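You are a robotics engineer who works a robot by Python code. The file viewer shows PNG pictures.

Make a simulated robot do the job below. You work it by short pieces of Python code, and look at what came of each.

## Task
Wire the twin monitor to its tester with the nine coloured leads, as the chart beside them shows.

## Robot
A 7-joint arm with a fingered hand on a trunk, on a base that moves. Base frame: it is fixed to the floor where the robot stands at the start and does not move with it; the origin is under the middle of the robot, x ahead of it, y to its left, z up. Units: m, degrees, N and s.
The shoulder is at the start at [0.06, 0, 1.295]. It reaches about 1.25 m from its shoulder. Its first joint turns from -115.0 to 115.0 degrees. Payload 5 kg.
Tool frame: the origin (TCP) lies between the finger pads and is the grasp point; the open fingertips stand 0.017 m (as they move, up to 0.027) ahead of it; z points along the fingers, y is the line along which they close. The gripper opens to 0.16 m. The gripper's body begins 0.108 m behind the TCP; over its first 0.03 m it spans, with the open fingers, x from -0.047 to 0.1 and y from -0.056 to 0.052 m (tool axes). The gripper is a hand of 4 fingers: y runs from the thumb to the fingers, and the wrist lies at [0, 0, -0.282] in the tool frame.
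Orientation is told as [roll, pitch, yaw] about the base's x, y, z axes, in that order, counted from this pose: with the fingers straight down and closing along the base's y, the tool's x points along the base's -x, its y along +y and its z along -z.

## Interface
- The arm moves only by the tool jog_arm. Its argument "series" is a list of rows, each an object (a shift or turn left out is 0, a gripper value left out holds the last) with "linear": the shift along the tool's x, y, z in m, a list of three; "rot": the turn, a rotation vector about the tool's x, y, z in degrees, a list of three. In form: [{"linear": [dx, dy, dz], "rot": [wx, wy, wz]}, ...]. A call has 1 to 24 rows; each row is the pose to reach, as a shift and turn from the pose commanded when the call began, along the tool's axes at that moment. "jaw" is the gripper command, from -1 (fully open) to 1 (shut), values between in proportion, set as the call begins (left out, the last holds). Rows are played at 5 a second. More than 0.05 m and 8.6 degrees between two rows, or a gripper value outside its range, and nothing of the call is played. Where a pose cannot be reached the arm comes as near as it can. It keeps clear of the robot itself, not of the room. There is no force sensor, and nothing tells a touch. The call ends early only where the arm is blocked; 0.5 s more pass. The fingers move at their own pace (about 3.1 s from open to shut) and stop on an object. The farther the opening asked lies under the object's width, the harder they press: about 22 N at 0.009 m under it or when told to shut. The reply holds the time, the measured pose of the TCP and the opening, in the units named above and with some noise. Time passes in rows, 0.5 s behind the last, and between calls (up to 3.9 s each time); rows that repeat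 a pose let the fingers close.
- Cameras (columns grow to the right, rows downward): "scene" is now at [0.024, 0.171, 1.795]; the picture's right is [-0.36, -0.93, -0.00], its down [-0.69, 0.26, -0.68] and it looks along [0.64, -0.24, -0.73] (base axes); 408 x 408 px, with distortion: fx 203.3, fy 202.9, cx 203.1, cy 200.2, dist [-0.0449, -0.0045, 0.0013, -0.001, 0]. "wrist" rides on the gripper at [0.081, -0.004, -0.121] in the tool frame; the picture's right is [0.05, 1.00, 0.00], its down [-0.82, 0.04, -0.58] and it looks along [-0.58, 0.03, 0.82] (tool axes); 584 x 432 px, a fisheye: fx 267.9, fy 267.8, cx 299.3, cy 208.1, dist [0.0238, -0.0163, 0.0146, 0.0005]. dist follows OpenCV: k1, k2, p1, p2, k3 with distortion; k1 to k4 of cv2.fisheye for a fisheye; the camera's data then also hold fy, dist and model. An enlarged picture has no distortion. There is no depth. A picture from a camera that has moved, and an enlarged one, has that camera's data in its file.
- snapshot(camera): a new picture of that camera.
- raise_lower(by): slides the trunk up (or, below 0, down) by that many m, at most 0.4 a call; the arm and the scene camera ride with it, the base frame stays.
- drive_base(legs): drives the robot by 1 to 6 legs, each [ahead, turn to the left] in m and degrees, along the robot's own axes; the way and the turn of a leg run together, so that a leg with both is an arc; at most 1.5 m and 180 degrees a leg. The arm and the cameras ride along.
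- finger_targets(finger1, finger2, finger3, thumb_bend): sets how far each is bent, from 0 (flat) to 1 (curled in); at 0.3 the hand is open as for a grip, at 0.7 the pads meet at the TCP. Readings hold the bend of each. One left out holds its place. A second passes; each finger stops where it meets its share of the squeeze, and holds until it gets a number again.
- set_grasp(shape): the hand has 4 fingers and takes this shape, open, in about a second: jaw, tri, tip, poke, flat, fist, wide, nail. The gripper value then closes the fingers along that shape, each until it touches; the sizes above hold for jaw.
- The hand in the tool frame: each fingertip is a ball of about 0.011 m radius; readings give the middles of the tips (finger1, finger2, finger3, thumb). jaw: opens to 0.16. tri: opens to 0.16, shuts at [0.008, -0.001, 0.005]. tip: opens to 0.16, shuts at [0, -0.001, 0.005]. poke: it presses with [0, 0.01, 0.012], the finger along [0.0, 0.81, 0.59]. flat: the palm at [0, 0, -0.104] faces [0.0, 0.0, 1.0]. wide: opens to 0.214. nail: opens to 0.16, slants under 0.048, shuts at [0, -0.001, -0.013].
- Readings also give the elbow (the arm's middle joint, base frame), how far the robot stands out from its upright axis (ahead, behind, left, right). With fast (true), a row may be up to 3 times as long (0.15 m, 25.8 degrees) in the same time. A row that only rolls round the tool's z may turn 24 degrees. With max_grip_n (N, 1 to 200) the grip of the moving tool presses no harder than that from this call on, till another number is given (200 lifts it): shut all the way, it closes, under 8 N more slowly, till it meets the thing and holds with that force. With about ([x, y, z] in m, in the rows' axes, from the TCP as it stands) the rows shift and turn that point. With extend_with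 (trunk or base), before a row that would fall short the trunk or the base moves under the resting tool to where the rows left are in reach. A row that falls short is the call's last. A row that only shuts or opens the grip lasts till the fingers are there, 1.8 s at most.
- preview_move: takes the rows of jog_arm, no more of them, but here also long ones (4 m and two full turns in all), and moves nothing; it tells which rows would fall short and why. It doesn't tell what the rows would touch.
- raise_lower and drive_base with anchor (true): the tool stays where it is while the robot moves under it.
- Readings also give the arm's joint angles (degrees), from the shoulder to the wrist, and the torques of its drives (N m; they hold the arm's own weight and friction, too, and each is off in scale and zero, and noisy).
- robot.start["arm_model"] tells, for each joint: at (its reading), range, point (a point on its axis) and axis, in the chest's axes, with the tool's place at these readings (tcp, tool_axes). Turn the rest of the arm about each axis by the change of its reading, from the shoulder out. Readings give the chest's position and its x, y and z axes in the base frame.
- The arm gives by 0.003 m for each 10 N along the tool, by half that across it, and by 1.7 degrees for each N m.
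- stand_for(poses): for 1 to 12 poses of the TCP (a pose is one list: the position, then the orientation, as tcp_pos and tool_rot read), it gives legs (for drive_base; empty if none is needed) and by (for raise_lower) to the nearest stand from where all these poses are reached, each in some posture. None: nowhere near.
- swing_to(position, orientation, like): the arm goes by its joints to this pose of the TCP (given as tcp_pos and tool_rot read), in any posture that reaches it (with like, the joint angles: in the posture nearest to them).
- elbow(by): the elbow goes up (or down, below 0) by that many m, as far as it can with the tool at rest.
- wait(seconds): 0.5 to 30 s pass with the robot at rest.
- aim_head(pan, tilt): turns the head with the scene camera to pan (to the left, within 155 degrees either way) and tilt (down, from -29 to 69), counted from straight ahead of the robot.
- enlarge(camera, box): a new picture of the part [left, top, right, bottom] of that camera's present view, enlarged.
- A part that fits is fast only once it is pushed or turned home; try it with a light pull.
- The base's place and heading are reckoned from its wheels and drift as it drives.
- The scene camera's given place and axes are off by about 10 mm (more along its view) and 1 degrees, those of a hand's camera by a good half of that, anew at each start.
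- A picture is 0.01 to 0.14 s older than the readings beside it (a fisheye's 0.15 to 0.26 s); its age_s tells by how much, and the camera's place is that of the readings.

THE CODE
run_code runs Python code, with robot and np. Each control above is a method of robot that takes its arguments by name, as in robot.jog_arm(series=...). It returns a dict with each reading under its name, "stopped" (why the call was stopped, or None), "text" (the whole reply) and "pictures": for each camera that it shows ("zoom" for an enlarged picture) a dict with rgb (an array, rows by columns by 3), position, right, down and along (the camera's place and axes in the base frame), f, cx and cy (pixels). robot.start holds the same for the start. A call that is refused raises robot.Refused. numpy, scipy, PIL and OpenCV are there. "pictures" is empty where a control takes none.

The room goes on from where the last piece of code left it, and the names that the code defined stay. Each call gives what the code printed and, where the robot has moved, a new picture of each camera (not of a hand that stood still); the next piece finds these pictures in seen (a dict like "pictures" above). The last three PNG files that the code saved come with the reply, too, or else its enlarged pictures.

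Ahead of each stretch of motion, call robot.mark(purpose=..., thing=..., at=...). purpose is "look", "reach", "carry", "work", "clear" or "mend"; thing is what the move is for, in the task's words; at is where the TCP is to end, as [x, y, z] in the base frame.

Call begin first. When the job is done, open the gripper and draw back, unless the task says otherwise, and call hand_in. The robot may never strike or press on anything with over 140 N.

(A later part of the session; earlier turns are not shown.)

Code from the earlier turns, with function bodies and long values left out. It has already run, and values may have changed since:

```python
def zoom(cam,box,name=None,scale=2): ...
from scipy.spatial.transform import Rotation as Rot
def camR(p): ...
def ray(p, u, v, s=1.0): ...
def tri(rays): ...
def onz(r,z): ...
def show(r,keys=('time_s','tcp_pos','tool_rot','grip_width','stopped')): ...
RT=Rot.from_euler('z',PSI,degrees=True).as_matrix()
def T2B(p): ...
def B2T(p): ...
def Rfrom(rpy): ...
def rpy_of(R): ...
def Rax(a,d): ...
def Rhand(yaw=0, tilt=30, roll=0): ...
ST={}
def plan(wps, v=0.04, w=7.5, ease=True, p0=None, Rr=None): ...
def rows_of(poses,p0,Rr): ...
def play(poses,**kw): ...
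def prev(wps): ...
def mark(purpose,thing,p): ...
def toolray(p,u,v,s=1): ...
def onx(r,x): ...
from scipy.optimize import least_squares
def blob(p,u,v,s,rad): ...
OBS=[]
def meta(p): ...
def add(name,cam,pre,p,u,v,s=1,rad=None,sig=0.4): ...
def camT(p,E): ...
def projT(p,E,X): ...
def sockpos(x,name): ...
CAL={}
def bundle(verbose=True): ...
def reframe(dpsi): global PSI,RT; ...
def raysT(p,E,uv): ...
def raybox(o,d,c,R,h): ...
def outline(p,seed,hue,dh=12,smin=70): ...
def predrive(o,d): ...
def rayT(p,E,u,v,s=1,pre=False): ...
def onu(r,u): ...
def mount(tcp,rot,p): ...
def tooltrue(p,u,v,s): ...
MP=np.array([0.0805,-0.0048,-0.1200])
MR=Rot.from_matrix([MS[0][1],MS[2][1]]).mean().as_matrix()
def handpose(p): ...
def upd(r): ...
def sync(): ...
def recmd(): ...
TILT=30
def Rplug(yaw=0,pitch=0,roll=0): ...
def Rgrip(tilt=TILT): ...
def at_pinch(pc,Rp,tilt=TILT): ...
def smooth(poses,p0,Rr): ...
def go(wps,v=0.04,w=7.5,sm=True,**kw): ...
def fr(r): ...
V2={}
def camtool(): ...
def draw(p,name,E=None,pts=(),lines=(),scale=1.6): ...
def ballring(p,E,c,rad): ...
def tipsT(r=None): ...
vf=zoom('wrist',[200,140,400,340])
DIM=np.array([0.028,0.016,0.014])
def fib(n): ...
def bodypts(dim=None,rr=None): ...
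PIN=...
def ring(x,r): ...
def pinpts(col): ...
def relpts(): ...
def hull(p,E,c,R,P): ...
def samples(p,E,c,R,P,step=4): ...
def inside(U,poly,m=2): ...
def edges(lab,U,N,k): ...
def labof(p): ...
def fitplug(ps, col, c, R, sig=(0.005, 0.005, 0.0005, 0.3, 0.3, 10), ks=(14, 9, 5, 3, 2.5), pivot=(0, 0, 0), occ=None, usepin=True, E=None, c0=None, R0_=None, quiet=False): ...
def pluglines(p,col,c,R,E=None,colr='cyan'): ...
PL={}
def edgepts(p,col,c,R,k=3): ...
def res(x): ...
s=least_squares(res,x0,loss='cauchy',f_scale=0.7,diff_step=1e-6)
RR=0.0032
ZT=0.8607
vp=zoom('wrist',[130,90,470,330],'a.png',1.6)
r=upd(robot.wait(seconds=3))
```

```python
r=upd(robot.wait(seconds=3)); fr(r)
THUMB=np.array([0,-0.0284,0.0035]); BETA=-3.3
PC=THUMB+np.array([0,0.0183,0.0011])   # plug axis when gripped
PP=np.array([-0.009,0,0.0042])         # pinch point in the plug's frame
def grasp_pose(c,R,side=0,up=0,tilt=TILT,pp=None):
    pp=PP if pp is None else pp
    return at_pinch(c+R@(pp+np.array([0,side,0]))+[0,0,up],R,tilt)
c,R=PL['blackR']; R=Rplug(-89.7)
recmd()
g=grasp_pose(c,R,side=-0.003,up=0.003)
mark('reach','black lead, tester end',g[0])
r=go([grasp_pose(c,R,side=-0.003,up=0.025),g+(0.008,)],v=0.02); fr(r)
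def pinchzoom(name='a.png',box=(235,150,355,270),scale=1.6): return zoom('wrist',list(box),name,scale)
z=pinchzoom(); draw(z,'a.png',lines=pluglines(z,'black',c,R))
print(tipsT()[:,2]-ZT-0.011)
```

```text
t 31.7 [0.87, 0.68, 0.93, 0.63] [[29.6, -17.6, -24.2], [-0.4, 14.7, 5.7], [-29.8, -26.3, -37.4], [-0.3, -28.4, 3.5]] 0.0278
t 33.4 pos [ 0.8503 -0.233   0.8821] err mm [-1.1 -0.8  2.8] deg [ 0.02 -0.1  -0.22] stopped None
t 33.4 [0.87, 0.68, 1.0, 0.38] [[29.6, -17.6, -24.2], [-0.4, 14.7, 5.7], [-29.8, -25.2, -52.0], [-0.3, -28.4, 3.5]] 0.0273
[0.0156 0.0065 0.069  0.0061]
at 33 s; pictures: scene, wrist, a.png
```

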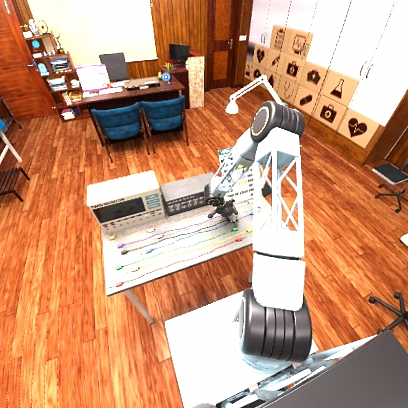

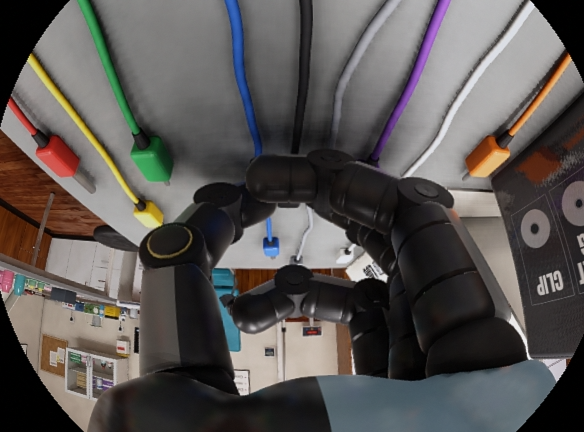

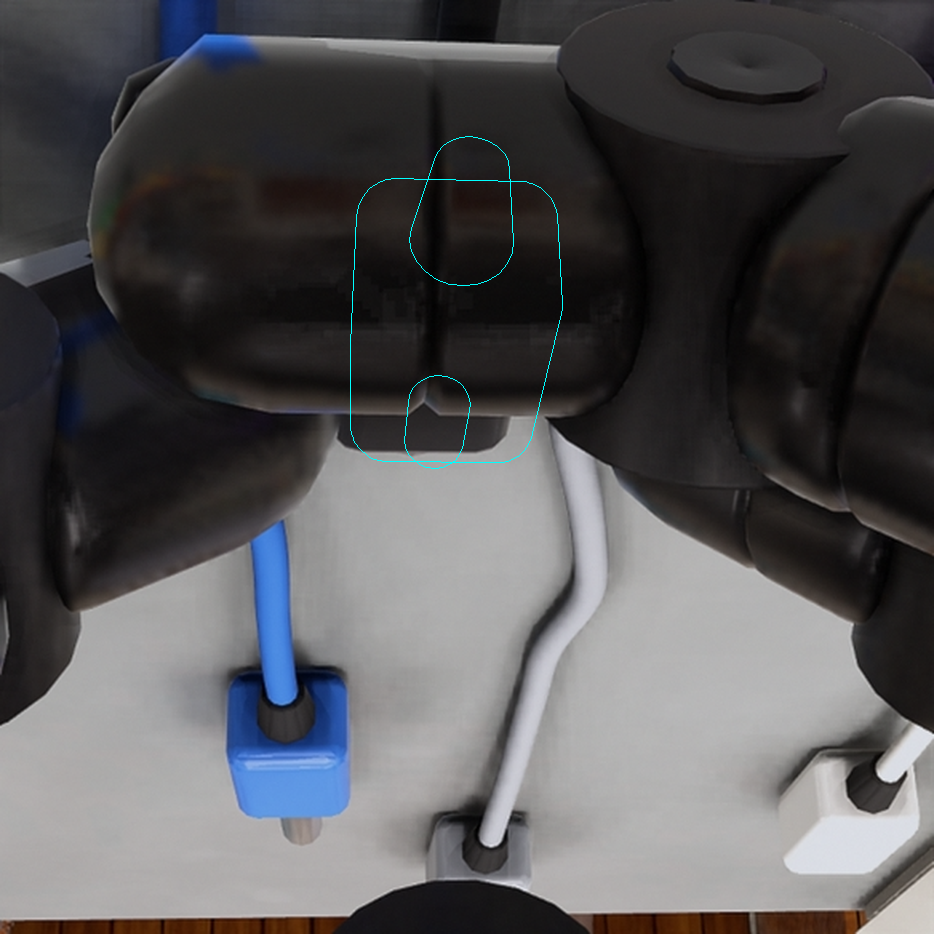

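```python
r=upd(robot.wait(seconds=0.5)); fr(r); print((ST['p']-ST['cp'])*1000, r['tcp_pos'], T2B(ST['p']), r['joint torques'])
z=pinchzoom(); draw(z,'a.png',lines=pluglines(z,'black',c,R))
print(tipsT()[:,2]-ZT-0.011)
V3=dict(left=zoom('wrist',[30,110,180,260]),tes=zoom('wrist',[455,130,584,260]))
draw(V3['left'],'b.png',lines=sum([pluglines(V3['left'],k,np.array(x[:3])*1e-3,Rplug(x[3])) for k,x in zip(('red','green','yellow'),s.x[8:].reshape(-1,4))],[]))
draw(V3['tes'],'c.png',pts=[(np.array([sockpos(CAL['x'],'T%d'%i) for i in (7,8)]),'red')])
```

```text
t 33.9 [0.87, 0.68, 1.0, 0.38] [[29.6, -17.6, -24.2], [-0.4, 14.7, 5.7], [-29.8, -25.2, -52.0], [-0.3, -28.4, 3.5]] 0.0273
[-1.0479 -0.8956  2.7598] [0.8023, -0.3689, 0.8814] [ 0.8022 -0.3661  0.8821] [-0.96, -37.06, 3.67, -6.65, -0.03, 0.51, 0.26]
[0.0157 0.0064 0.069  0.0061]
at 34 s; pictures: scene, wrist, a.png, b.png, c.png
```

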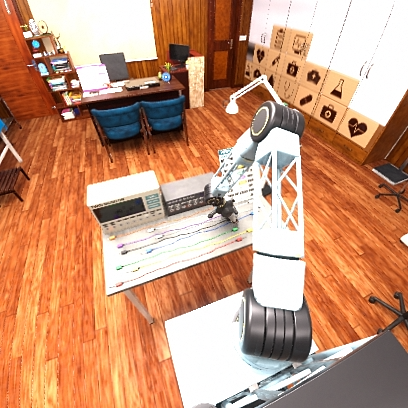

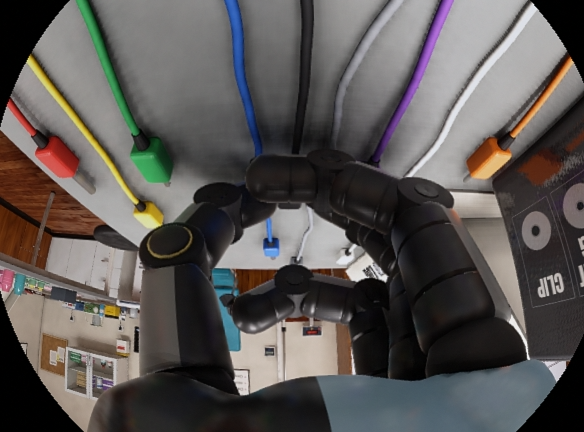

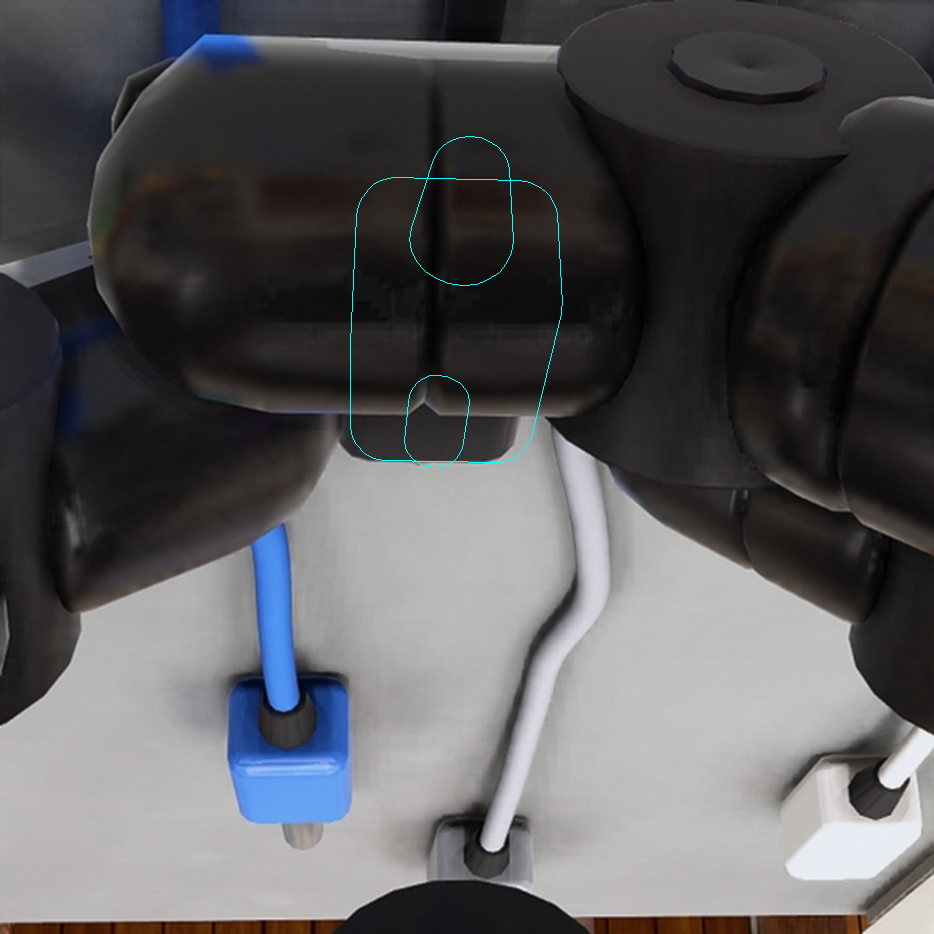

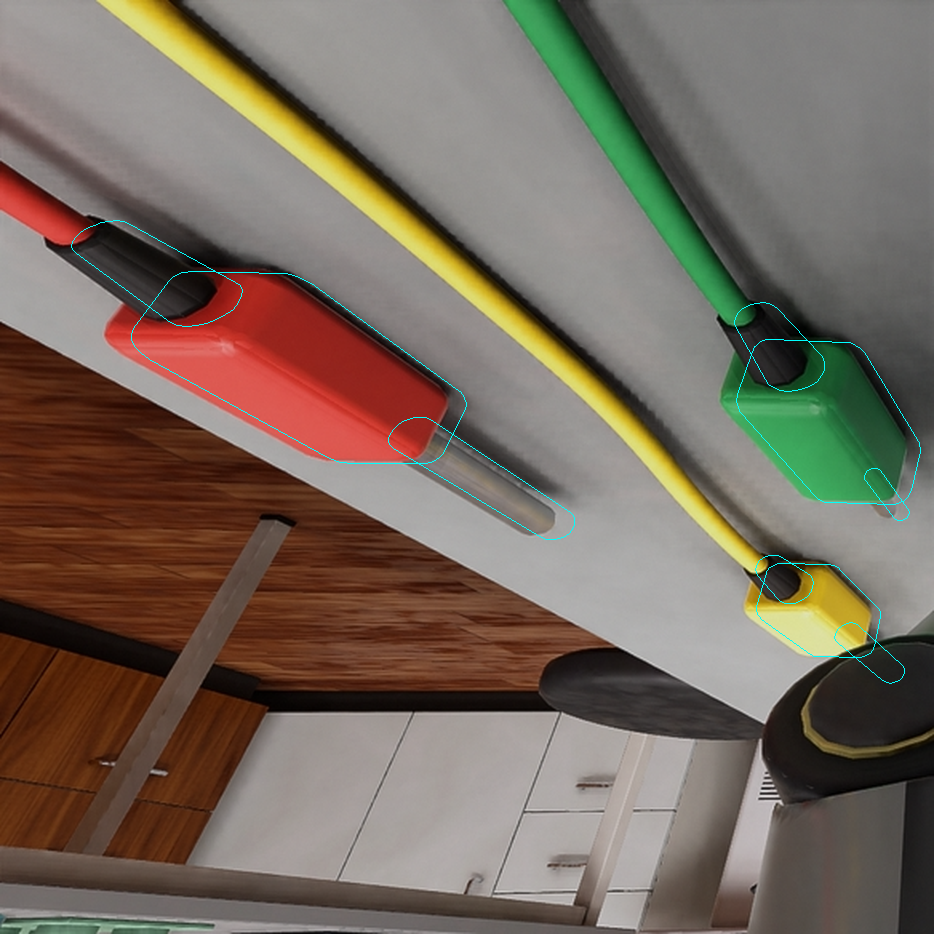

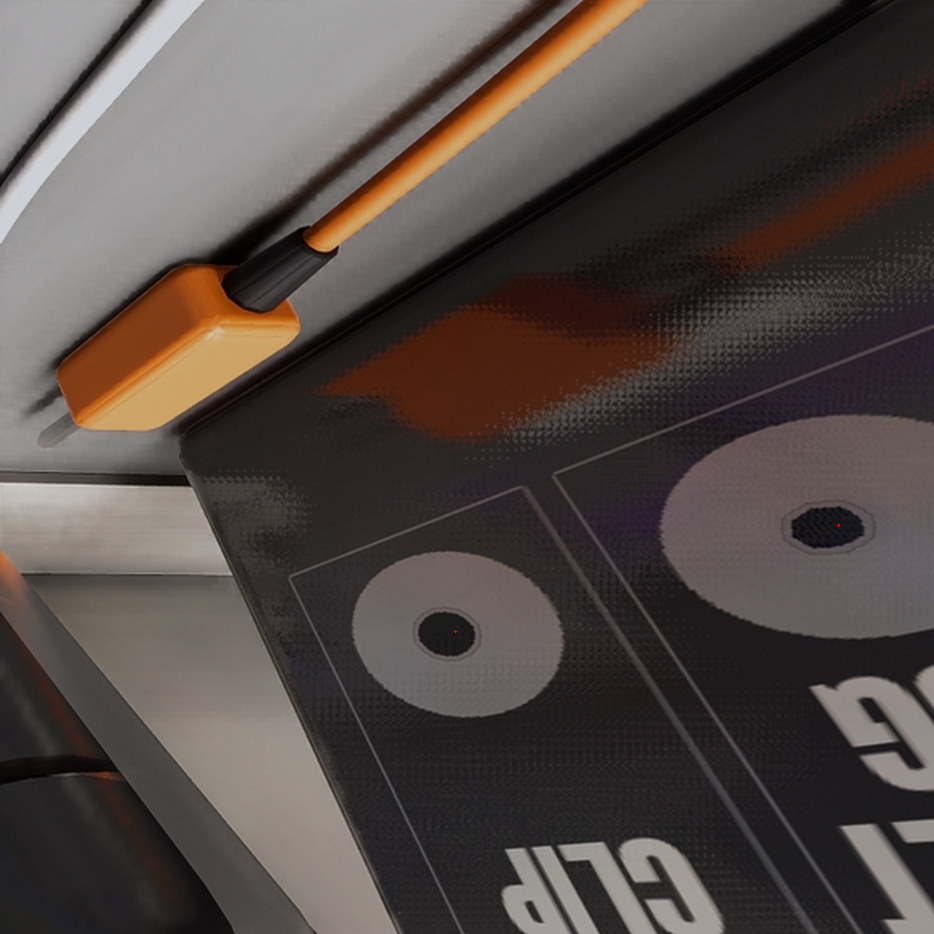

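```python
LM={k:(np.array(x[:3])*1e-3,Rplug(x[3])) for k,x in zip(('purple','red','green','yellow'),s.x[4:].reshape(-1,4))}
add('T7','w',0,V3['tes'],828,527,1.6,sig=1); add('T8','w',0,V3['tes'],447,634,1.6,sig=1)
for n,uv in dict(red=(70,230),green=(740,311),yellow=(757,563)).items(): add('J'+n,'w',0,V3['left'],*uv,1.6,sig=1.5)
def vkey(p): return tuple(np.round(p['position'],4))+tuple(np.round(p['along'],4))
def bundle(verbose=True,sp=0.0008,sr=0.0012):
    free=sorted({o[0] for o in OBS if o[0][0] not in 'MT'})
    views=[]
    for o in OBS:
        if o[1]=='w' and vkey(o[3]) not in views: views.append(vkey(o[3]))
    nf=24+3*len(free)
    x0=np.r_[CAL['x'][:24],np.concatenate([CAL['free'].get(n,[0.8,-0.2,0.865]) for n in free]),np.concatenate([CAL.get('dv',{}).get(k,np.zeros(6)) for k in views])]
    idx=[(free.index(o[0]) if o[0][0] not in 'MT' else -1, views.index(vkey(o[3])) if o[1]=='w' else -1) for o in OBS]
    def res(x,split=False):
        out=[]
        for (n,cam,pre,p,u,v,sig),(i,j) in zip(OBS,idx):
            X=sockpos(x,n) if i<0 else x[24+3*i:27+3*i]
            if pre: X=Rax('z',np.degrees(x[14]))@X+np.array([x[12],x[13],0])
            out.append((projT(p,x[0:6]+x[nf+6*j:nf+6*j+6] if cam=='w' else x[6:12],X)[0]-[u,v])/sig)
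        if split: return out
        dv=x[nf:].reshape(-1,6)
        return np.r_[np.concatenate(out),x[0:3]/0.008,x[3:6]/0.012,x[6:9]/0.012,x[9:12]/0.02,x[12:14]/0.004,x[14]/0.005,(x[23]-0.036)/2e-5,
                     (MP+MR@x[:3]-[0.0851,-0.0104,-0.1264])/0.0007,(dv[:,:3]/sp).ravel(),(dv[:,3:]/sr).ravel()]
    s=least_squares(res,x0,loss='soft_l1',x_scale=0.01); x=s.x
    CAL.update(x=x,Ew=x[:6],Es=x[6:12],free={n:x[24+3*i:27+3*i] for i,n in enumerate(free)},dv={k:x[nf+6*j:nf+6*j+6] for j,k in enumerate(views)})
    if verbose:
        print('rms',np.sqrt(np.mean(np.concatenate(res(x,True))**2)))
        for nm,a,b in [('Ew',0,6),('M',15,19),('T',19,23)]: print(nm,x[a:b])
        print({k:v for k,v in CAL['free'].items()})
        for k,d in CAL['dv'].items():
            p=[o[3] for o in OBS if vkey(o[3])==k][0]; Rc=RT.T@camR(p); print(k[:3],'dpos T mm',(Rc@d[:3]*1000).round(2),'drot',np.degrees(Rc@d[3:]).round(2))
        print([(o[0],o[1],o[2],e.round(1)) for o,e in zip(OBS,res(x,True)) if np.abs(e).max()>2.5])
bundle()
```

```text
rms 0.5532864277144331
Ew [-0.0051 -0.0002 -0.0078  0.0106  0.02   -0.004 ]
M [0.9908 0.3031 0.9124 0.0029]
T [ 0.9916 -0.0568  0.9126  0.0033]
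{'Jblack': array([ 0.8441, -0.2198,  0.8676]), 'Jblue': array([ 0.8316, -0.3412,  0.8682]), 'Jgreen': array([ 0.7674, -0.1865,  0.8678]), 'Jgrey': array([ 0.8648, -0.4138,  0.8676]), 'Jpurple': array([ 0.8869, -0.2051,  0.868 ]), 'Jred': array([ 0.7006, -0.1779,  0.868 ]), 'Jyellow': array([ 0.7327, -0.2609,  0.8678])}
(np.float64(0.3787), np.float64(-0.4991), np.float64(1.4109)) dpos T mm [0.   0.07 0.02] drot [ 0.02 -0.01  0.06]
(np.float64(0.579), np.float64(-0.2295), np.float64(1.085)) dpos T mm [-0.06  0.17 -0.27] drot [ 0.05  0.02 -0.05]
(np.float64(0.8006), np.float64(-0.2334), np.float64(1.0083)) dpos T mm [-0.75  0.19  0.16] drot [ 0.01 -0.02 -0.07]
(np.float64(0.8112), np.float64(-0.2364), np.float64(0.9454)) dpos T mm [ 0.84 -0.55  0.02] drot [-0.02  0.06  0.08]
[('T6', 'w', 0, array([-5.2,  0.7]))]
at 34 s; pictures: none, as the robot has not moved
```

```python
def Eof(p): return CAL['Ew']+CAL['dv'].get(vkey(p),np.zeros(6))
def handtrue(p,E=None):
    E=Eof(p) if E is None else E; Ew=CAL['Ew']
    o,Rc=camT(p,E); R=Rc@(MR@Rot.from_rotvec(Ew[3:]).as_matrix()).T
    return o-R@(MP+MR@Ew[:3]),R
ZT=0.8608; ZP=ZT+0.007
c,R=PL['blackR']=fitplug(V2['plugs'],'black',np.array([0.8442,-0.2438,ZP]),Rplug(-89.7),sig=(5e-3,5e-3,2e-4,0.3,0.3,10),E=Eof(V2['plugs']),ks=(6,4,3))
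print('blue cable',[onz(rayT(V2['plugs'],Eof(V2['plugs']),*uv,1.6),ZT+0.002) for uv in [(84,500),(80,620),(86,720)]])
print('grey cable',[onz(rayT(V2['plugs'],Eof(V2['plugs']),*uv,1.6),ZT+0.002) for uv in [(440,500),(380,610),(340,720)]])
hp,hR=handtrue(ST['pic']); OFF=hp-ST['cp']; print('true-cmd',OFF*1000, 'thumb',hp+hR@THUMB)
def thumb_pose(tp,Rp,tilt=TILT):
    Rh=Rp@Rgrip(tilt); return np.asarray(tp)-Rh@THUMB-OFF,Rh
tb=lambda side,up: c+R@np.array([PP[0],-side,0.0042+up])
print(tb(0.0195,0))
Rr=lambda a:R@Rax('x',a)
w=[thumb_pose(tb(0.023,0.007),Rr(10))+(0.004,),thumb_pose(tb(0.0295,0.005),Rr(21))+(0.004,),thumb_pose(tb(0.0295,0.0003),Rr(21))+(0.003,),
   thumb_pose(tb(0.0215,0.0003),Rr(13))+(0.004,),thumb_pose(tb(0.0205,0.0003),Rr(0))+(0.004,)]
for p_,R_,_ in w: print((R.T@(p_+OFF+R_@np.array([0,0.0147,0.0057])-c)*1000).round(1))
```

```text
black c [ 0.8438 -0.2435  0.8678] ypr [-89.32   0.01   0.04] dx [-0.35 -0.38 -0.03  0.04  0.01  0.38] sd [0.27 0.08 0.2  0.29 0.3  0.45] med 0.70 inl 0.77 n 111
blue cable [array([ 0.8247, -0.2294,  0.8628]), array([ 0.8247, -0.2473,  0.8628]), array([ 0.8258, -0.2646,  0.8628])]
grey cable [array([ 0.8641, -0.2267,  0.8628]), array([ 0.8604, -0.2433,  0.8628]), array([ 0.8587, -0.2626,  0.8628])]
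true-cmd [-0.087  -1.4396  2.8062] thumb [ 0.8232 -0.2363  0.8778]
[ 0.8242 -0.2347  0.872 ]
[-9.1 19.5 18.9]
[-9.1 10.7 24.9]
[-9.1 10.7 20.2]
[-9.1 20.5 14.4]
[-9.1 22.7  4.7]
at 34 s; pictures: none, as the robot has not moved
```

```python
_fit=fitplug
def fitplug(ps,col,c,R,sig=(5e-3,5e-3,3e-4,0.3,0.3,10),ks=(14,9,5,3,2.5),pivot=(0,0,0),occ=None,usepin=True,E=None,quiet=False):
    ps=ps if isinstance(ps,list) else [ps]
    Es_=[(Eof(p) if abs(p['position'][2]-1.795)>0.2 else CAL['Es']) if E is None else E for p in ps]
    labs=[labof(p) for p in ps]; piv=np.array(pivot,float); sig=np.array(sig,float); sc=np.array([1e-3]*3+[1.]*3)
    def pose(x):
        x=x*sc; Rn=R@Rot.from_rotvec(np.radians(x[3:])).as_matrix(); return c+R@(piv+x[:3])-Rn@piv,Rn
    x=np.zeros(6); B=bodypts()
    for k in ks:
        cc,Rc=pose(x); data=[]
        for p,E_,lab in zip(ps,Es_,labs):
            hb=hull(p,E_,cc,Rc,B)[1]; hr=hull(p,E_,cc,Rc,relpts())[1]
            X,U,N=samples(p,E_,cc,Rc,B,3); m=~inside(U,hr,3); wt=np.ones(len(U))
            if usepin:
                X2,U2,N2=samples(p,E_,cc,Rc,pinpts(col),3); m=np.r_[m,~inside(U2,hb,4)]; X=np.r_[X,X2];U=np.r_[U,U2];N=np.r_[N,N2]; wt=np.r_[wt,np.full(len(U2),0.5)]
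            H,W=lab.shape[:2]; m&=(U[:,0]>3)&(U[:,1]>3)&(U[:,0]<W-4)&(U[:,1]<H-4)
            if occ is not None: m&=~occ(p,X,U)
            X,U,N,wt=X[m],U[m],N[m],wt[m]; d,g=edges(lab,U,N,k); wt=wt*np.clip(g/12,0,1)
            data.append((p,E_,X,U+N*d[:,None],N,wt))
        def res(x):
            cc,Rc=pose(x); o=[]
            for p,E_,X,Q,N,wt in data:
                e=((projT(p,E_,cc+X@Rc.T)-Q)*N).sum(1); s_=max(0.7,k/5)
                o.append(0.5*wt*np.sign(e)*np.sqrt(np.log1p((e/s_)**2))*s_)
            return np.r_[np.concatenate(o),x*sc/sig]
        s=least_squares(res,x); x=s.x
    cc,Rc=pose(x)
    e=np.concatenate([((projT(p,E_,cc+X@Rc.T)-Q)*N).sum(1) for p,E_,X,Q,N,wt in data])
    if not quiet: print(col,'c',cc,'ypr',Rot.from_matrix(Rc).as_euler('ZYX',degrees=True).round(2),'dx',x.round(2),'sd',np.sqrt(np.diag(np.linalg.inv(s.jac.T@s.jac))).round(2),'med %.2f inl %.2f n %d'%(np.median(np.abs(e)),np.mean(np.abs(e)<1.2),len(e)))
    return cc,Rc
PL['orangeR']=fitplug([V2['tes']],'orange',np.array([0.960,-0.1945,ZP]),Rplug(-90))
PL['orangeR']=fitplug([V2['tes'],V3['tes']],'orange',*PL['orangeR'])
draw(V3['tes'],'a.png',E=Eof(V3['tes']),lines=pluglines(V3['tes'],'orange',*PL['orangeR'],E=Eof(V3['tes'])))
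print('white cable',[onz(rayT(V2['tes'],Eof(V2['tes']),*uv,1.6),ZT+0.002) for uv in [(470,245),(370,410),(285,545),(225,660),(190,735),(130,830)]])
print('tester base',onz(rayT(V3['tes'],Eof(V3['tes']),183,432,1.6),ZT),onz(rayT(V3['tes'],Eof(V3['tes']),880,0,1.6),ZT), 'chart',onz(rayT(V2['tes'],Eof(V2['tes']),196,811,1.6),ZT))
```

```text
orange c [ 0.9595 -0.1943  0.8678] ypr [-89.42   0.01  -0.  ] dx [-0.19 -0.47 -0.03 -0.    0.01  0.58] sd [0.41 0.39 0.3  0.3  0.3  1.91] med 0.14 inl 1.00 n 60
orange c [ 0.9596 -0.1943  0.8679] ypr [-89.15   0.1    0.03] dx [-0.01  0.04  0.11  0.03  0.09  0.26] sd [0.26 0.32 0.21 0.29 0.28 0.8 ] med 0.31 inl 0.98 n 195
white cable [array([ 0.9189, -0.1039,  0.8628]), array([ 0.9184, -0.1236,  0.8628]), array([ 0.9169, -0.1475,  0.8628]), array([ 0.9192, -0.1774,  0.8628]), array([ 0.923 , -0.2053,  0.8628]), array([ 0.9222, -0.2589,  0.8628])]
tester base [ 0.9973 -0.227   0.8608] [ 0.9966 -0.1398  0.8608] chart [ 0.9501 -0.2462  0.8608]
at 34 s; pictures: a.png
```

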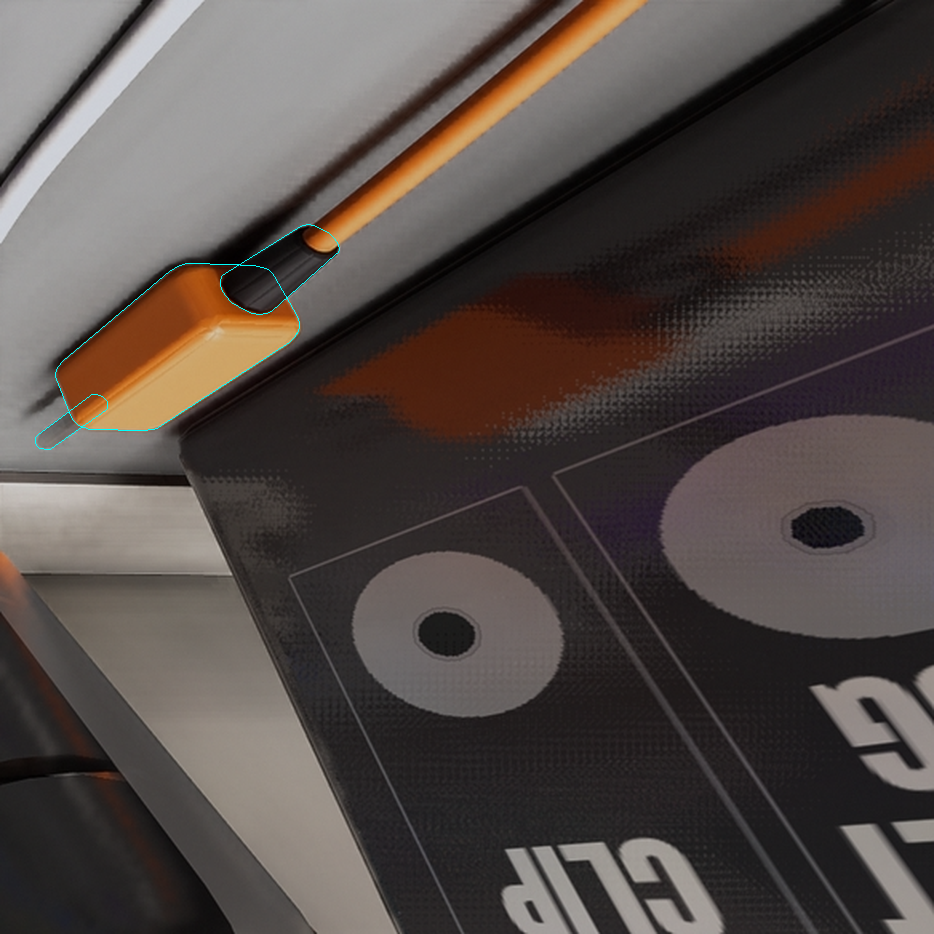

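```python
Ew=CAL['Ew']
def tooltrue(p,u,v,s):
    o,d=rayT(p,CAL['Ew'],u,v,s); hp,hR=handpose(p); return hR.T@(o-hp),hR.T@d
for nm,uv,x in [('f3 DIP',(443,603),-0.0175),('f3 PIP',(792,685),-0.017),('f1 DIP',(585,100),0.0425)]: print(nm,onx(tooltrue(vf,*uv,1.6),x))
def handballs(y2=None):
    y2=ST['r']['fingertips'][1][1] if y2 is None else y2
    B=np.array([0.045,-0.108]); F=np.array([[0.0178,0.0055],[0.041,-0.015],[0.0547,-0.0536]])
    a=np.arcsin((F[0,0]-B[0])/np.linalg.norm(F[0]-B))-np.arcsin((y2-B[0])/np.linalg.norm(F[0]-B))
    F=(F-B)@np.array([[np.cos(a),np.sin(a)],[-np.sin(a),np.cos(a)]])+B
    ch={'th':[(0,-0.0284,0.0035,0.011),(0,-0.040,-0.022,0.0135),(0,-0.0605,-0.057,0.018),(0,-0.045,-0.11,0.018)],
        'f2':[(0,*F[0],0.011),(0,*F[1],0.0125),(0,*F[2],0.0145),(0,*B,0.0145)],
        'f1':[(0.03,-0.0176,-0.0242,0.011),(0.03,0.009,-0.026,0.0125),(0.03,0.039,-0.053,0.0145),(0.03,*B,0.0145)],
        'f3':[(-0.03,-0.025,-0.052,0.011),(-0.03,-0.002,-0.036,0.0125),(-0.03,0.035,-0.053,0.0145),(-0.03,*B,0.0145)]}
    N=[];P=[]
    for k,c_ in ch.items():
        c_=np.array(c_)
        for i in range(3):
            for t in np.linspace(0,1,9)[:-1]: N.append('%s.%d'%(k,i)); P.append(c_[i]+(c_[i+1]-c_[i])*t)
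    for x in(-0.04,0,0.04):
        for y in(-0.047,0,0.047):
            for z in(-0.114,-0.157): N.append('palm');P.append([x,y,z,0.011])
    for y in(-0.02,0.005):
        for z in(-0.118,-0.135): N.append('cam');P.append([0.093,y,z,0.01])
    for z in(-0.2,-0.24,-0.282): N.append('wrist');P.append([0,0,z,0.05])
    return N,np.array(P)
def boxd(X,c,R,h,rr=0):
    q=np.abs((X-c)@R)-(np.asarray(h)-rr); return np.linalg.norm(np.maximum(q,0),axis=1)+np.minimum(q.max(1),0)-rr
UP=0.9912
Rc_=Rax('y',29.5)
OBST={'table':(np.array([0.85,-0.01,ZT-0.05]),np.eye(3),[0.2,0.5,0.05],0),
      'monitor':(np.array([UP+0.07,0.303,ZT+0.125]),np.eye(3),[0.07,0.171,0.125],0),
      'tester':(np.array([UP+0.0708,-0.057,ZT+0.067]),np.eye(3),[0.07,0.171,0.067],0),
      'chart':(np.array([0.949,-0.376,ZT])+Rc_@np.array([0.02,0,0.172]),Rc_,[0.02,0.13,0.172],0)}
def clear(pose,y2=None,skip=(),lim=0.006,extra={}):
    N,P=handballs(y2); X=pose[0]+P[:,:3]@pose[1].T; out=[]
    ob=dict(OBST); ob.update({k:(v[0],v[1],DIM/2,RR) for k,v in PL.items()}); ob.update(extra)
    for k,(c_,R_,h,rr) in ob.items():
        if k in skip: continue
        d=boxd(X,c_,R_,h,rr)-P[:,3]; i=d.argmin()
        if d[i]<lim: out.append('%s-%s %.1f'%(k,N[i],d[i]*1000))
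    return out
for k in ('purple','red','green','yellow'): PL[k+'R']=LM[k]
def f2pose(bp,Rp,y2,tilt=TILT):
    Rh=Rp@Rgrip(tilt); b=handballs(y2)[1][24,:3]; return np.asarray(bp)-Rh@b,Rh
for yaw in(-25,-30,-35):
  for y2 in (0.025,0.035):
    for tilt in (30,35):
        a=f2pose([0.9750,-0.1715,ZT+0.0135],Rplug(yaw,0,-2),y2,tilt); b=f2pose([0.952,-0.1715,ZT+0.0135],Rplug(yaw,0,-2),y2,tilt)
        print(yaw,y2,tilt,clear(a,y2),clear(b,y2,skip=['orangeR']))
```

```text
f3 DIP [-0.0175 -0.0045 -0.0393]
f3 PIP [-0.017   0.0345 -0.0497]
f1 DIP [ 0.0425  0.0057 -0.0289]
-25 0.025 30 ['table-f2.0 2.5', 'tester-f3.2 2.6', 'orangeR-th.0 1.5'] ['table-f2.0 2.5']
-25 0.025 35 ['table-f2.0 2.5', 'orangeR-th.0 1.5'] ['table-f2.0 2.5']
-25 0.035 30 ['table-f2.0 2.5', 'orangeR-f2.0 2.1'] ['table-f2.0 2.5']
-25 0.035 35 ['table-f2.0 2.5', 'orangeR-f2.0 2.1'] ['table-f2.0 2.5', 'purpleR-f1.0 4.7']
-30 0.025 30 ['table-f2.0 2.5', 'tester-f3.2 1.7', 'orangeR-th.0 0.9'] ['table-f2.0 2.5']
-30 0.025 35 ['table-f2.0 2.5', 'tester-f2.1 5.4', 'orangeR-th.0 0.9'] ['table-f2.0 2.5']
-30 0.035 30 ['table-f2.0 2.5', 'tester-f2.1 5.6', 'orangeR-f2.0 2.1'] ['table-f2.0 2.5']
-30 0.035 35 ['table-f2.0 2.5', 'orangeR-f2.0 2.1'] ['table-f2.0 2.5']
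-35 0.025 30 ['table-f2.0 2.5', 'tester-f3.2 0.9', 'orangeR-th.0 1.3'] ['table-f2.0 2.5']
-35 0.025 35 ['table-f2.0 2.5', 'tester-f2.1 3.2', 'orangeR-th.0 1.3'] ['table-f2.0 2.5']
-35 0.035 30 ['table-f2.0 2.5', 'tester-f2.1 3.6', 'orangeR-f2.0 2.1'] ['table-f2.0 2.5']
-35 0.035 35 ['table-f2.0 2.5', 'tester-f2.1 5.2', 'orangeR-f2.0 2.1'] ['table-f2.0 2.5', 'purpleR-th.0 5.3']
at 34 s; pictures: none, as the robot has not moved
```

```python
def backpanel(p,E,uv,s=1.6):
    o,d=rayT(p,E,*uv,s); return o+d*(sockpos(CAL['x'],'T7')[0]-o[0])/d[0]
E3=Eof(V3['tes'])
for nm,pts,sk in [('CLIP disc',[(353,628),(564,637),(440,551),(478,717)],'T8'),('CLIP hole',[(418,634),(476,634),(445,612),(449,656)],'T8'),('CLIP chamfer',[(413,634),(482,634),(445,607),(449,661)],'T8'),('ADULT hole',[(791,527),(865,527),(828,507),(828,548)],'T7'),('ADULT ch',[(782,527),(875,527),(828,501),(828,555)],'T7')]:
    print(nm,[round(np.linalg.norm(backpanel(V3['tes'],E3,a)-backpanel(V3['tes'],E3,(447,634) if sk=='T8' else (828,527)))*1000,2) for a in pts])
print('LOG',[(backpanel(V2['tes'],Eof(V2['tes']),a)-sockpos(CAL['x'],'T6')).round(4) for a in [(708,625),(819,550),(843,563),(722,640)]])
HK=lambda u,up:f2pose([u,-0.1715,ZT+0.0135+up],Rplug(-28,0,-2),0.035,33)
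hov=HK(0.970,0.04)
up=(ST['cp']+[0,0,0.04],ST['cR'])
ps=plan([up,hov],0.025); print([clear(p_,0.0147,lim=0.004) for p_ in ps]); print(prev([up,hov]))
mark('reach','orange lead, tester end',hov[0])
r=go([up,hov],v=0.025)
r=upd(robot.finger_targets(finger2=0.58)); fr(r); print((ST['p']-ST['cp'])*1000, r['joint angles'])
```

```text
CLIP disc [np.float64(11.89), np.float64(12.21), np.float64(12.27), np.float64(12.03)]
CLIP hole [np.float64(3.46), np.float64(3.28), np.float64(3.23), np.float64(3.22)]
CLIP chamfer [np.float64(4.07), np.float64(3.93), np.float64(3.97), np.float64(3.95)]
ADULT hole [np.float64(2.39), np.float64(2.28), np.float64(2.18), np.float64(2.29)]
ADULT ch [np.float64(3.0), np.float64(2.87), np.float64(2.84), np.float64(3.05)]
LOG [array([ 0.0001, -0.0068, -0.003 ]), array([ 0.0001,  0.0066, -0.0026]), array([0.0001, 0.0068, 0.0025]), array([ 0.0001, -0.0071,  0.0019])]
[[], [], [], [], [], [], [], [], [], [], []]
every row is in reach
fingertips at the last pose, as now bent (base frame): [[0.864, -0.346, 0.925], [0.917, -0.343, 0.917], [0.888, -0.372, 0.981], [0.891, -0.377, 0.918]]
t 36.7 pos [ 0.9494 -0.203   0.9217] err mm [-1.1 -2.   1. ] deg [-0.26  0.25 -0.34] stopped None
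t 38.0 [0.87, 0.57, 1.0, 0.37] [[29.6, -17.6, -24.2], [0.6, 35.7, 7.4], [-29.8, -25.2, -52.0], [-0.3, -28.4, 3.5]] 0.0274
[-1.3929 -2.1713  1.0456] [34.3, 52.3, 24.0, 115.4, 44.6, -27.1, -136.0]
at 38 s; pictures: scene, wrist
```

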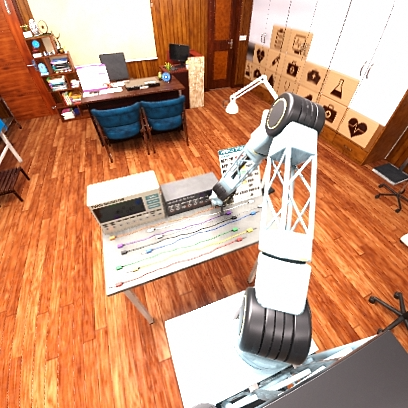

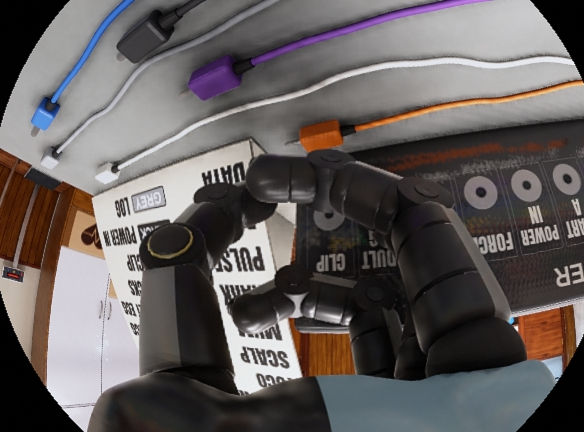

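```python
PIN.update(green=(0.014,0.0035),purple=(0.014,0.0035))
SOCK={'M%d'%i:c_ for i,c_ in enumerate('red blue yellow green purple orange white black grey'.split())}
SOCK.update({'T%d'%i:c_ for i,c_ in enumerate('blue green orange red black yellow grey purple white'.split())})
SEATED={}
def sframe(n):
    x=CAL['x']; return sockpos(x,n),Rax('z',np.degrees(x[18] if n[0]=='M' else x[22]))
def handocc(p,E,X,margin=0.002,r=None):
    N,P=handballs(); hp,hR=handpose(p); o,_=camT(p,CAL['Ew']); m=np.array([n not in('cam','wrist') for n in N])
    C=hp+P[m,:3]@hR.T; rad=P[m,3]+margin
    o2,_=camT(p,E); D=X-o2; L=np.linalg.norm(D,axis=1); D=D/L[:,None]
    t=D@(C-o).T; d2=((C-o)**2).sum(1)[None]-t*t
    return ((d2<rad**2)&(t>0)&(t<L[:,None]+0.004)).any(1)
def boxocc(p,E,X,plugs):
    o,_=camT(p,E); D=X-o; D/=np.linalg.norm(D,axis=1)[:,None]; m=np.zeros(len(X),bool)
    for c_,R_,L in plugs:
        m|=raybox(o,D,c_,R_,DIM/2)<0.0008
        m|=raybox(o,D,c_+R_[:,0]*(L-0.012)/2,R_,np.array([0.014+(L+0.012)/2,0.003,0.003]))<0.001
    return m
def zoomat(X,half,E=None,name=None):
    p=ST['pic']; uv=projT(p,CAL['Ew'] if E is None else E,X).mean(0)
    u=np.clip(uv[0],half,584-half); v=np.clip(uv[1],half,432-half)
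    return zoom('wrist',[round(u-half),round(v-half),round(u-half)+2*half,round(v-half)+2*half],name,1.6)
def discs(n,step=5):
    c_,R_=sframe(n); t=np.radians(np.arange(0,360,step)); d=np.c_[0*t,np.cos(t),np.sin(t)]@R_.T
    out=[(c_+0.012*d,d,1.0)]
    if SOCK[n]!='grey' and n not in SEATED: out.append((c_+(PIN[SOCK[n]][1]/2+0.0005)*d[::3],d[::3],1.0))
    return out
def locate(pics,held=None,ks=(12,7,4,2.5),sp=0.001,sr=0.0012,name=None,store=True):
    x=np.zeros(6); Ew=CAL['Ew']; labs=[labof(p) for p in pics]
    plugs=[(v[0],v[1],0) for v in SEATED.values()]
    for k in ks:
        data=[]
        for p,lab in zip(pics,labs):
            XX=[];DD=[];NM=[]
            for n in SOCK:
                for X,d,w_ in discs(n): XX.append(X);DD.append(d);NM+=[n]*len(X)
            X=np.concatenate(XX);D=np.concatenate(DD);NM=np.array(NM)
            o,Rc=camT(p,Ew+x); m=((X-o)@Rc)[:,2]>0.02; X,D,NM=X[m],D[m],NM[m]
            U=projT(p,Ew+x,X); m=(U>k+2).all(1)&(U<584-k-3).all(1); X,D,U,NM=X[m],D[m],U[m],NM[m]
            if not len(X): continue
            m=~handocc(p,Ew+x,X)
            pl=plugs+([held] if held else [])
            if pl: m&=~boxocc(p,Ew+x,X,pl)
            X,D,U,NM=X[m],D[m],U[m],NM[m]
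            if not len(X): continue
            Tn=np.cross([1.,0,0],D); T=projT(p,Ew+x,X+1e-4*Tn)-U; T/=np.linalg.norm(T,axis=1)[:,None]; N=np.c_[T[:,1],-T[:,0]]
            d,g=edges(lab,U,N,k); data.append((p,X,U+N*d[:,None],N,np.clip(g/6,0,1),NM))
        def res(x):
            o=[]
            for p,X,Q,N,wt,NM in data:
                e=((projT(p,Ew+x,X)-Q)*N).sum(1); s_=max(0.7,k/5); o.append(0.5*wt*np.sign(e)*np.sqrt(np.log1p((e/s_)**2))*s_)
            return np.r_[np.concatenate(o),x[:3]/sp,x[3:]/sr]
        s=least_squares(res,x,x_scale=1e-3); x=s.x
    e=np.concatenate([((projT(p,Ew+x,X)-Q)*N).sum(1) for p,X,Q,N,wt,NM in data])
    Rc=RT.T@camR(pics[0])
    print('locate dpos',(Rc@x[:3]*1000).round(2),'drot',np.degrees(Rc@x[3:]).round(2),'med %.2f inl %.2f n %d'%(np.median(np.abs(e)),np.mean(np.abs(e)<1.2),len(e)),sorted(set(np.concatenate([d[5] for d in data]).tolist())))
    if store: CAL['dv'][vkey(pics[0])]=x; EDG[vkey(pics[0])]=[(meta(d[0]),)+d[1:] for d in data]
    if name: draw(data[0][0],name,E=Ew+x,pts=[(data[0][1],'red')])
    return x
EDG={}
za=zoom('wrist',[445,125,584,264]); zb=zoom('wrist',[260,105,400,245])
locate([za,zb],name='a.png')
hp,hR=handtrue(za); print('true-cmd',(hp-ST['cp'])*1000)
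q=fitplug(zb,'orange',*PL['orangeR'],occ=lambda p,X,U:U[:,1]>190)
draw(zb,'b.png',E=Eof(zb),lines=pluglines(zb,'orange',*PL['orangeR'],E=Eof(zb)))
```

```text
locate dpos [0.27 0.24 0.21] drot [ 0.05 -0.02 -0.02] med 0.39 inl 0.96 n 316 ['T3', 'T4', 'T5', 'T8']
true-cmd [-1.1241 -1.9217  1.2377]
orange c [ 0.9597 -0.1944  0.8678] ypr [-89.29   0.09   0.03] dx [ 0.08  0.1  -0.11  0.   -0.01 -0.14] sd [0.12 0.28 0.25 0.3  0.29 0.59] med 0.17 inl 0.97 n 126
at 38 s; pictures: a.png, b.png
```

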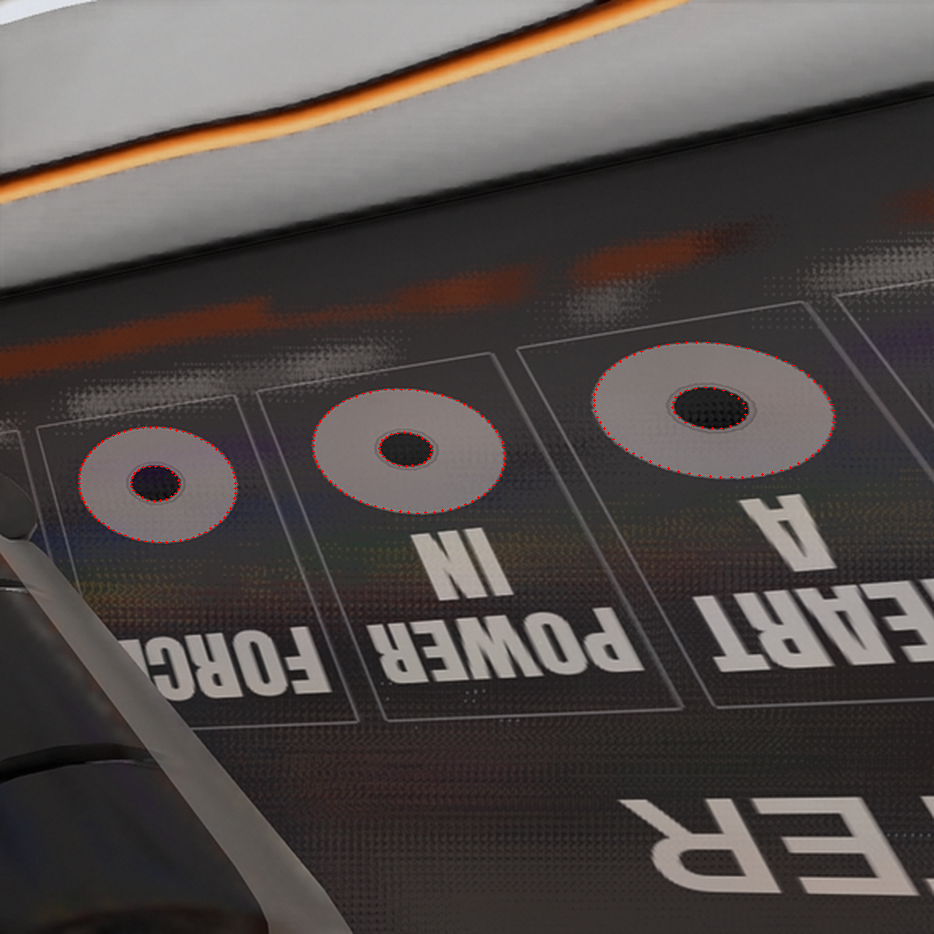

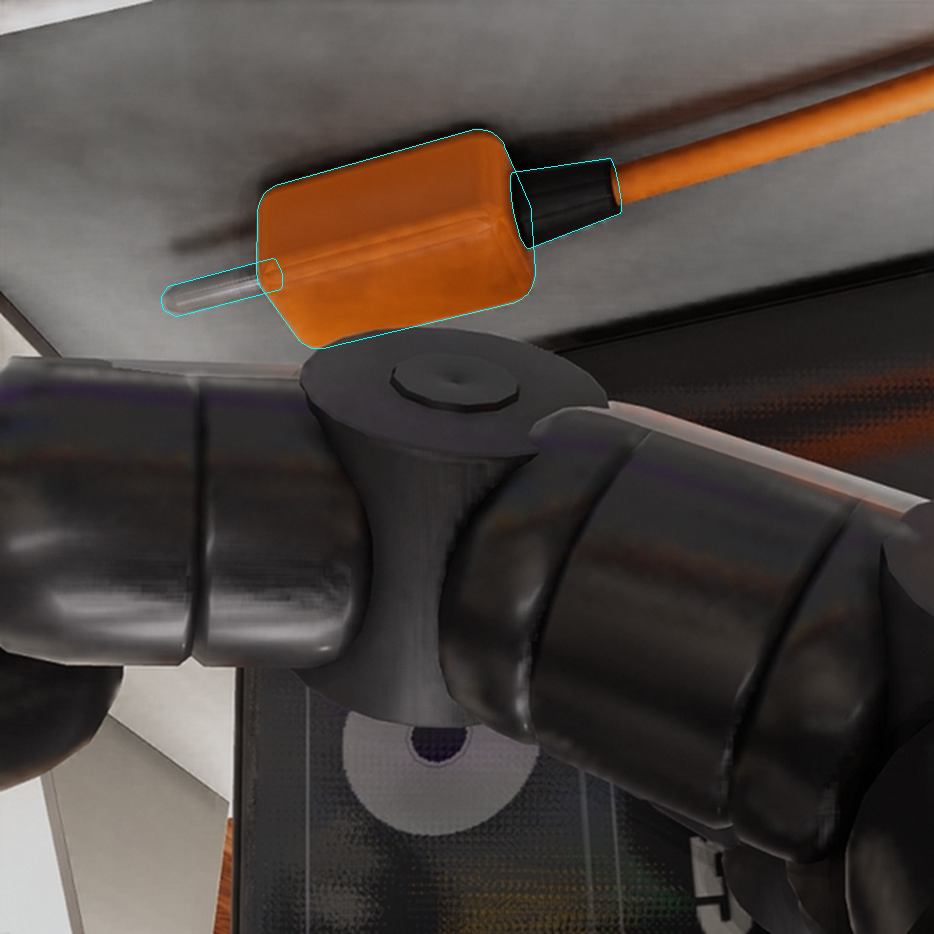

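```python
def adopt(p=None):
    ST['cp'],ST['cR']=handtrue(ST['pic'] if p is None else p)
adopt()
F2=np.array(r['fingertips'][1]); F2[0]=0
def HK(u,up,v=-0.1715,yaw=-28):
    Rh=Rplug(yaw,0,-2)@Rgrip(33); return np.array([u,v,ZT+0.013+up])-Rh@F2,Rh
print(clear(HK(0.9758,0)))
mark('work','orange lead, tester end',HK(0.953,0)[0])
r=go([HK(0.9758,0.02)+(0.012,),HK(0.9758,0)+(0.007,),HK(0.9758,0),HK(0.953,0)+(0.005,),HK(0.953,0),HK(0.956,0.02)+(0.01,),HK(0.958,0.055,yaw=-40)+(0.018,),HK(0.958,0.055,yaw=-40)]); fr(r)
zb=zoom('wrist',[230,40,400,210],'a.png',1.6)
```

```text
['table-f2.0 1.2', 'tester-f2.0 4.7', 'orangeR-f2.0 2.7']
t 42.0 pos [ 0.9337 -0.1987  0.9339] err mm [ 1.  -1.5 -0.6] deg [-0.05 -0.48  0.22] stopped None
t 42.0 [0.87, 0.57, 1.0, 0.37] [[29.6, -17.6, -24.2], [0.2, 36.5, 6.8], [-29.8, -25.2, -52.0], [0.4, -26.4, 3.8]] 0.0272
at 42 s; pictures: scene, wrist, a.png
```

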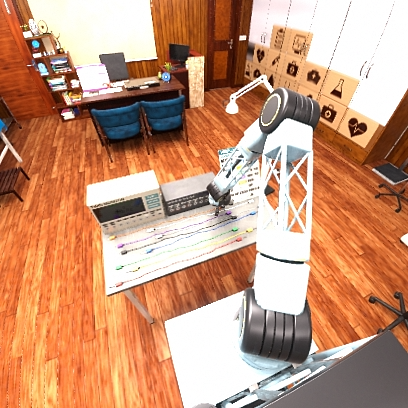

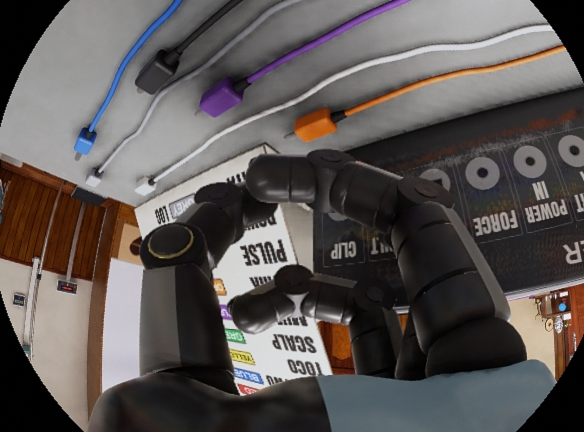

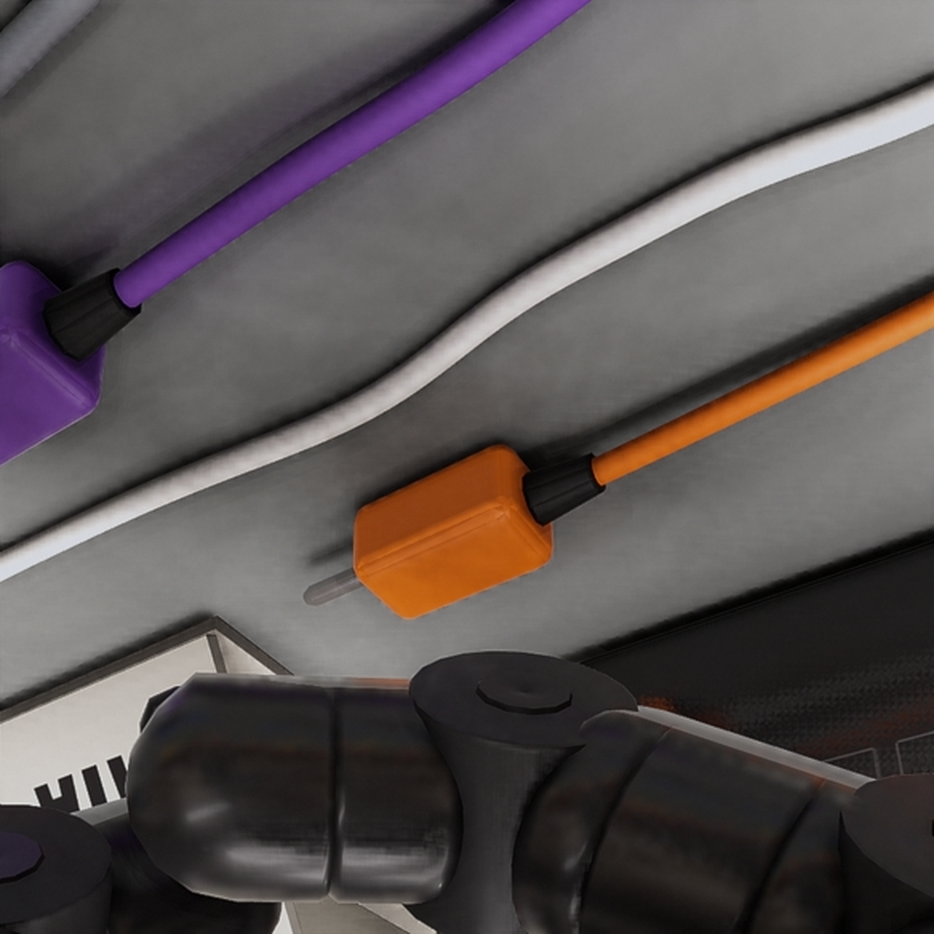

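```python
za=zoom('wrist',[445,105,584,244])
locate([za,zb])
c0=onz(rayT(zb,Eof(zb),455,530,1.6),ZP)
PL['orangeR']=fitplug(zb,'orange',c0,Rplug(-90))
draw(zb,'b.png',E=Eof(zb),lines=pluglines(zb,'orange',*PL['orangeR'],E=Eof(zb)))
print('white cable',[onz(rayT(zb,Eof(zb),*uv,1.6),ZT+0.002) for uv in [(900,115),(700,197),(520,292),(380,397),(200,480),(20,558)]])
print('orange cable',[onz(rayT(zb,Eof(zb),*uv,1.6),ZT+0.004) for uv in [(900,325),(750,398)]])
```

```text
locate dpos [-1.92  1.68 -0.67] drot [-0.04  0.02  0.08] med 0.46 inl 0.92 n 300 ['T3', 'T4', 'T5', 'T6']
orange c [ 0.9439 -0.1948  0.8678] ypr [-89.87   0.01  -0.01] dx [ 1.13  0.87 -0.03 -0.01  0.01  0.13] sd [0.19 0.28 0.26 0.3  0.29 0.64] med 0.10 inl 0.98 n 133
white cable [array([ 0.9181, -0.1237,  0.8628]), array([ 0.9153, -0.1447,  0.8628]), array([ 0.9151, -0.1676,  0.8628]), array([ 0.9193, -0.1914,  0.8628]), array([ 0.9176, -0.2225,  0.8628]), array([ 0.9147, -0.2589,  0.8628])]
orange cable [array([ 0.9443, -0.1298,  0.8648]), array([ 0.9455, -0.1492,  0.8648])]
at 42 s; pictures: b.png
```

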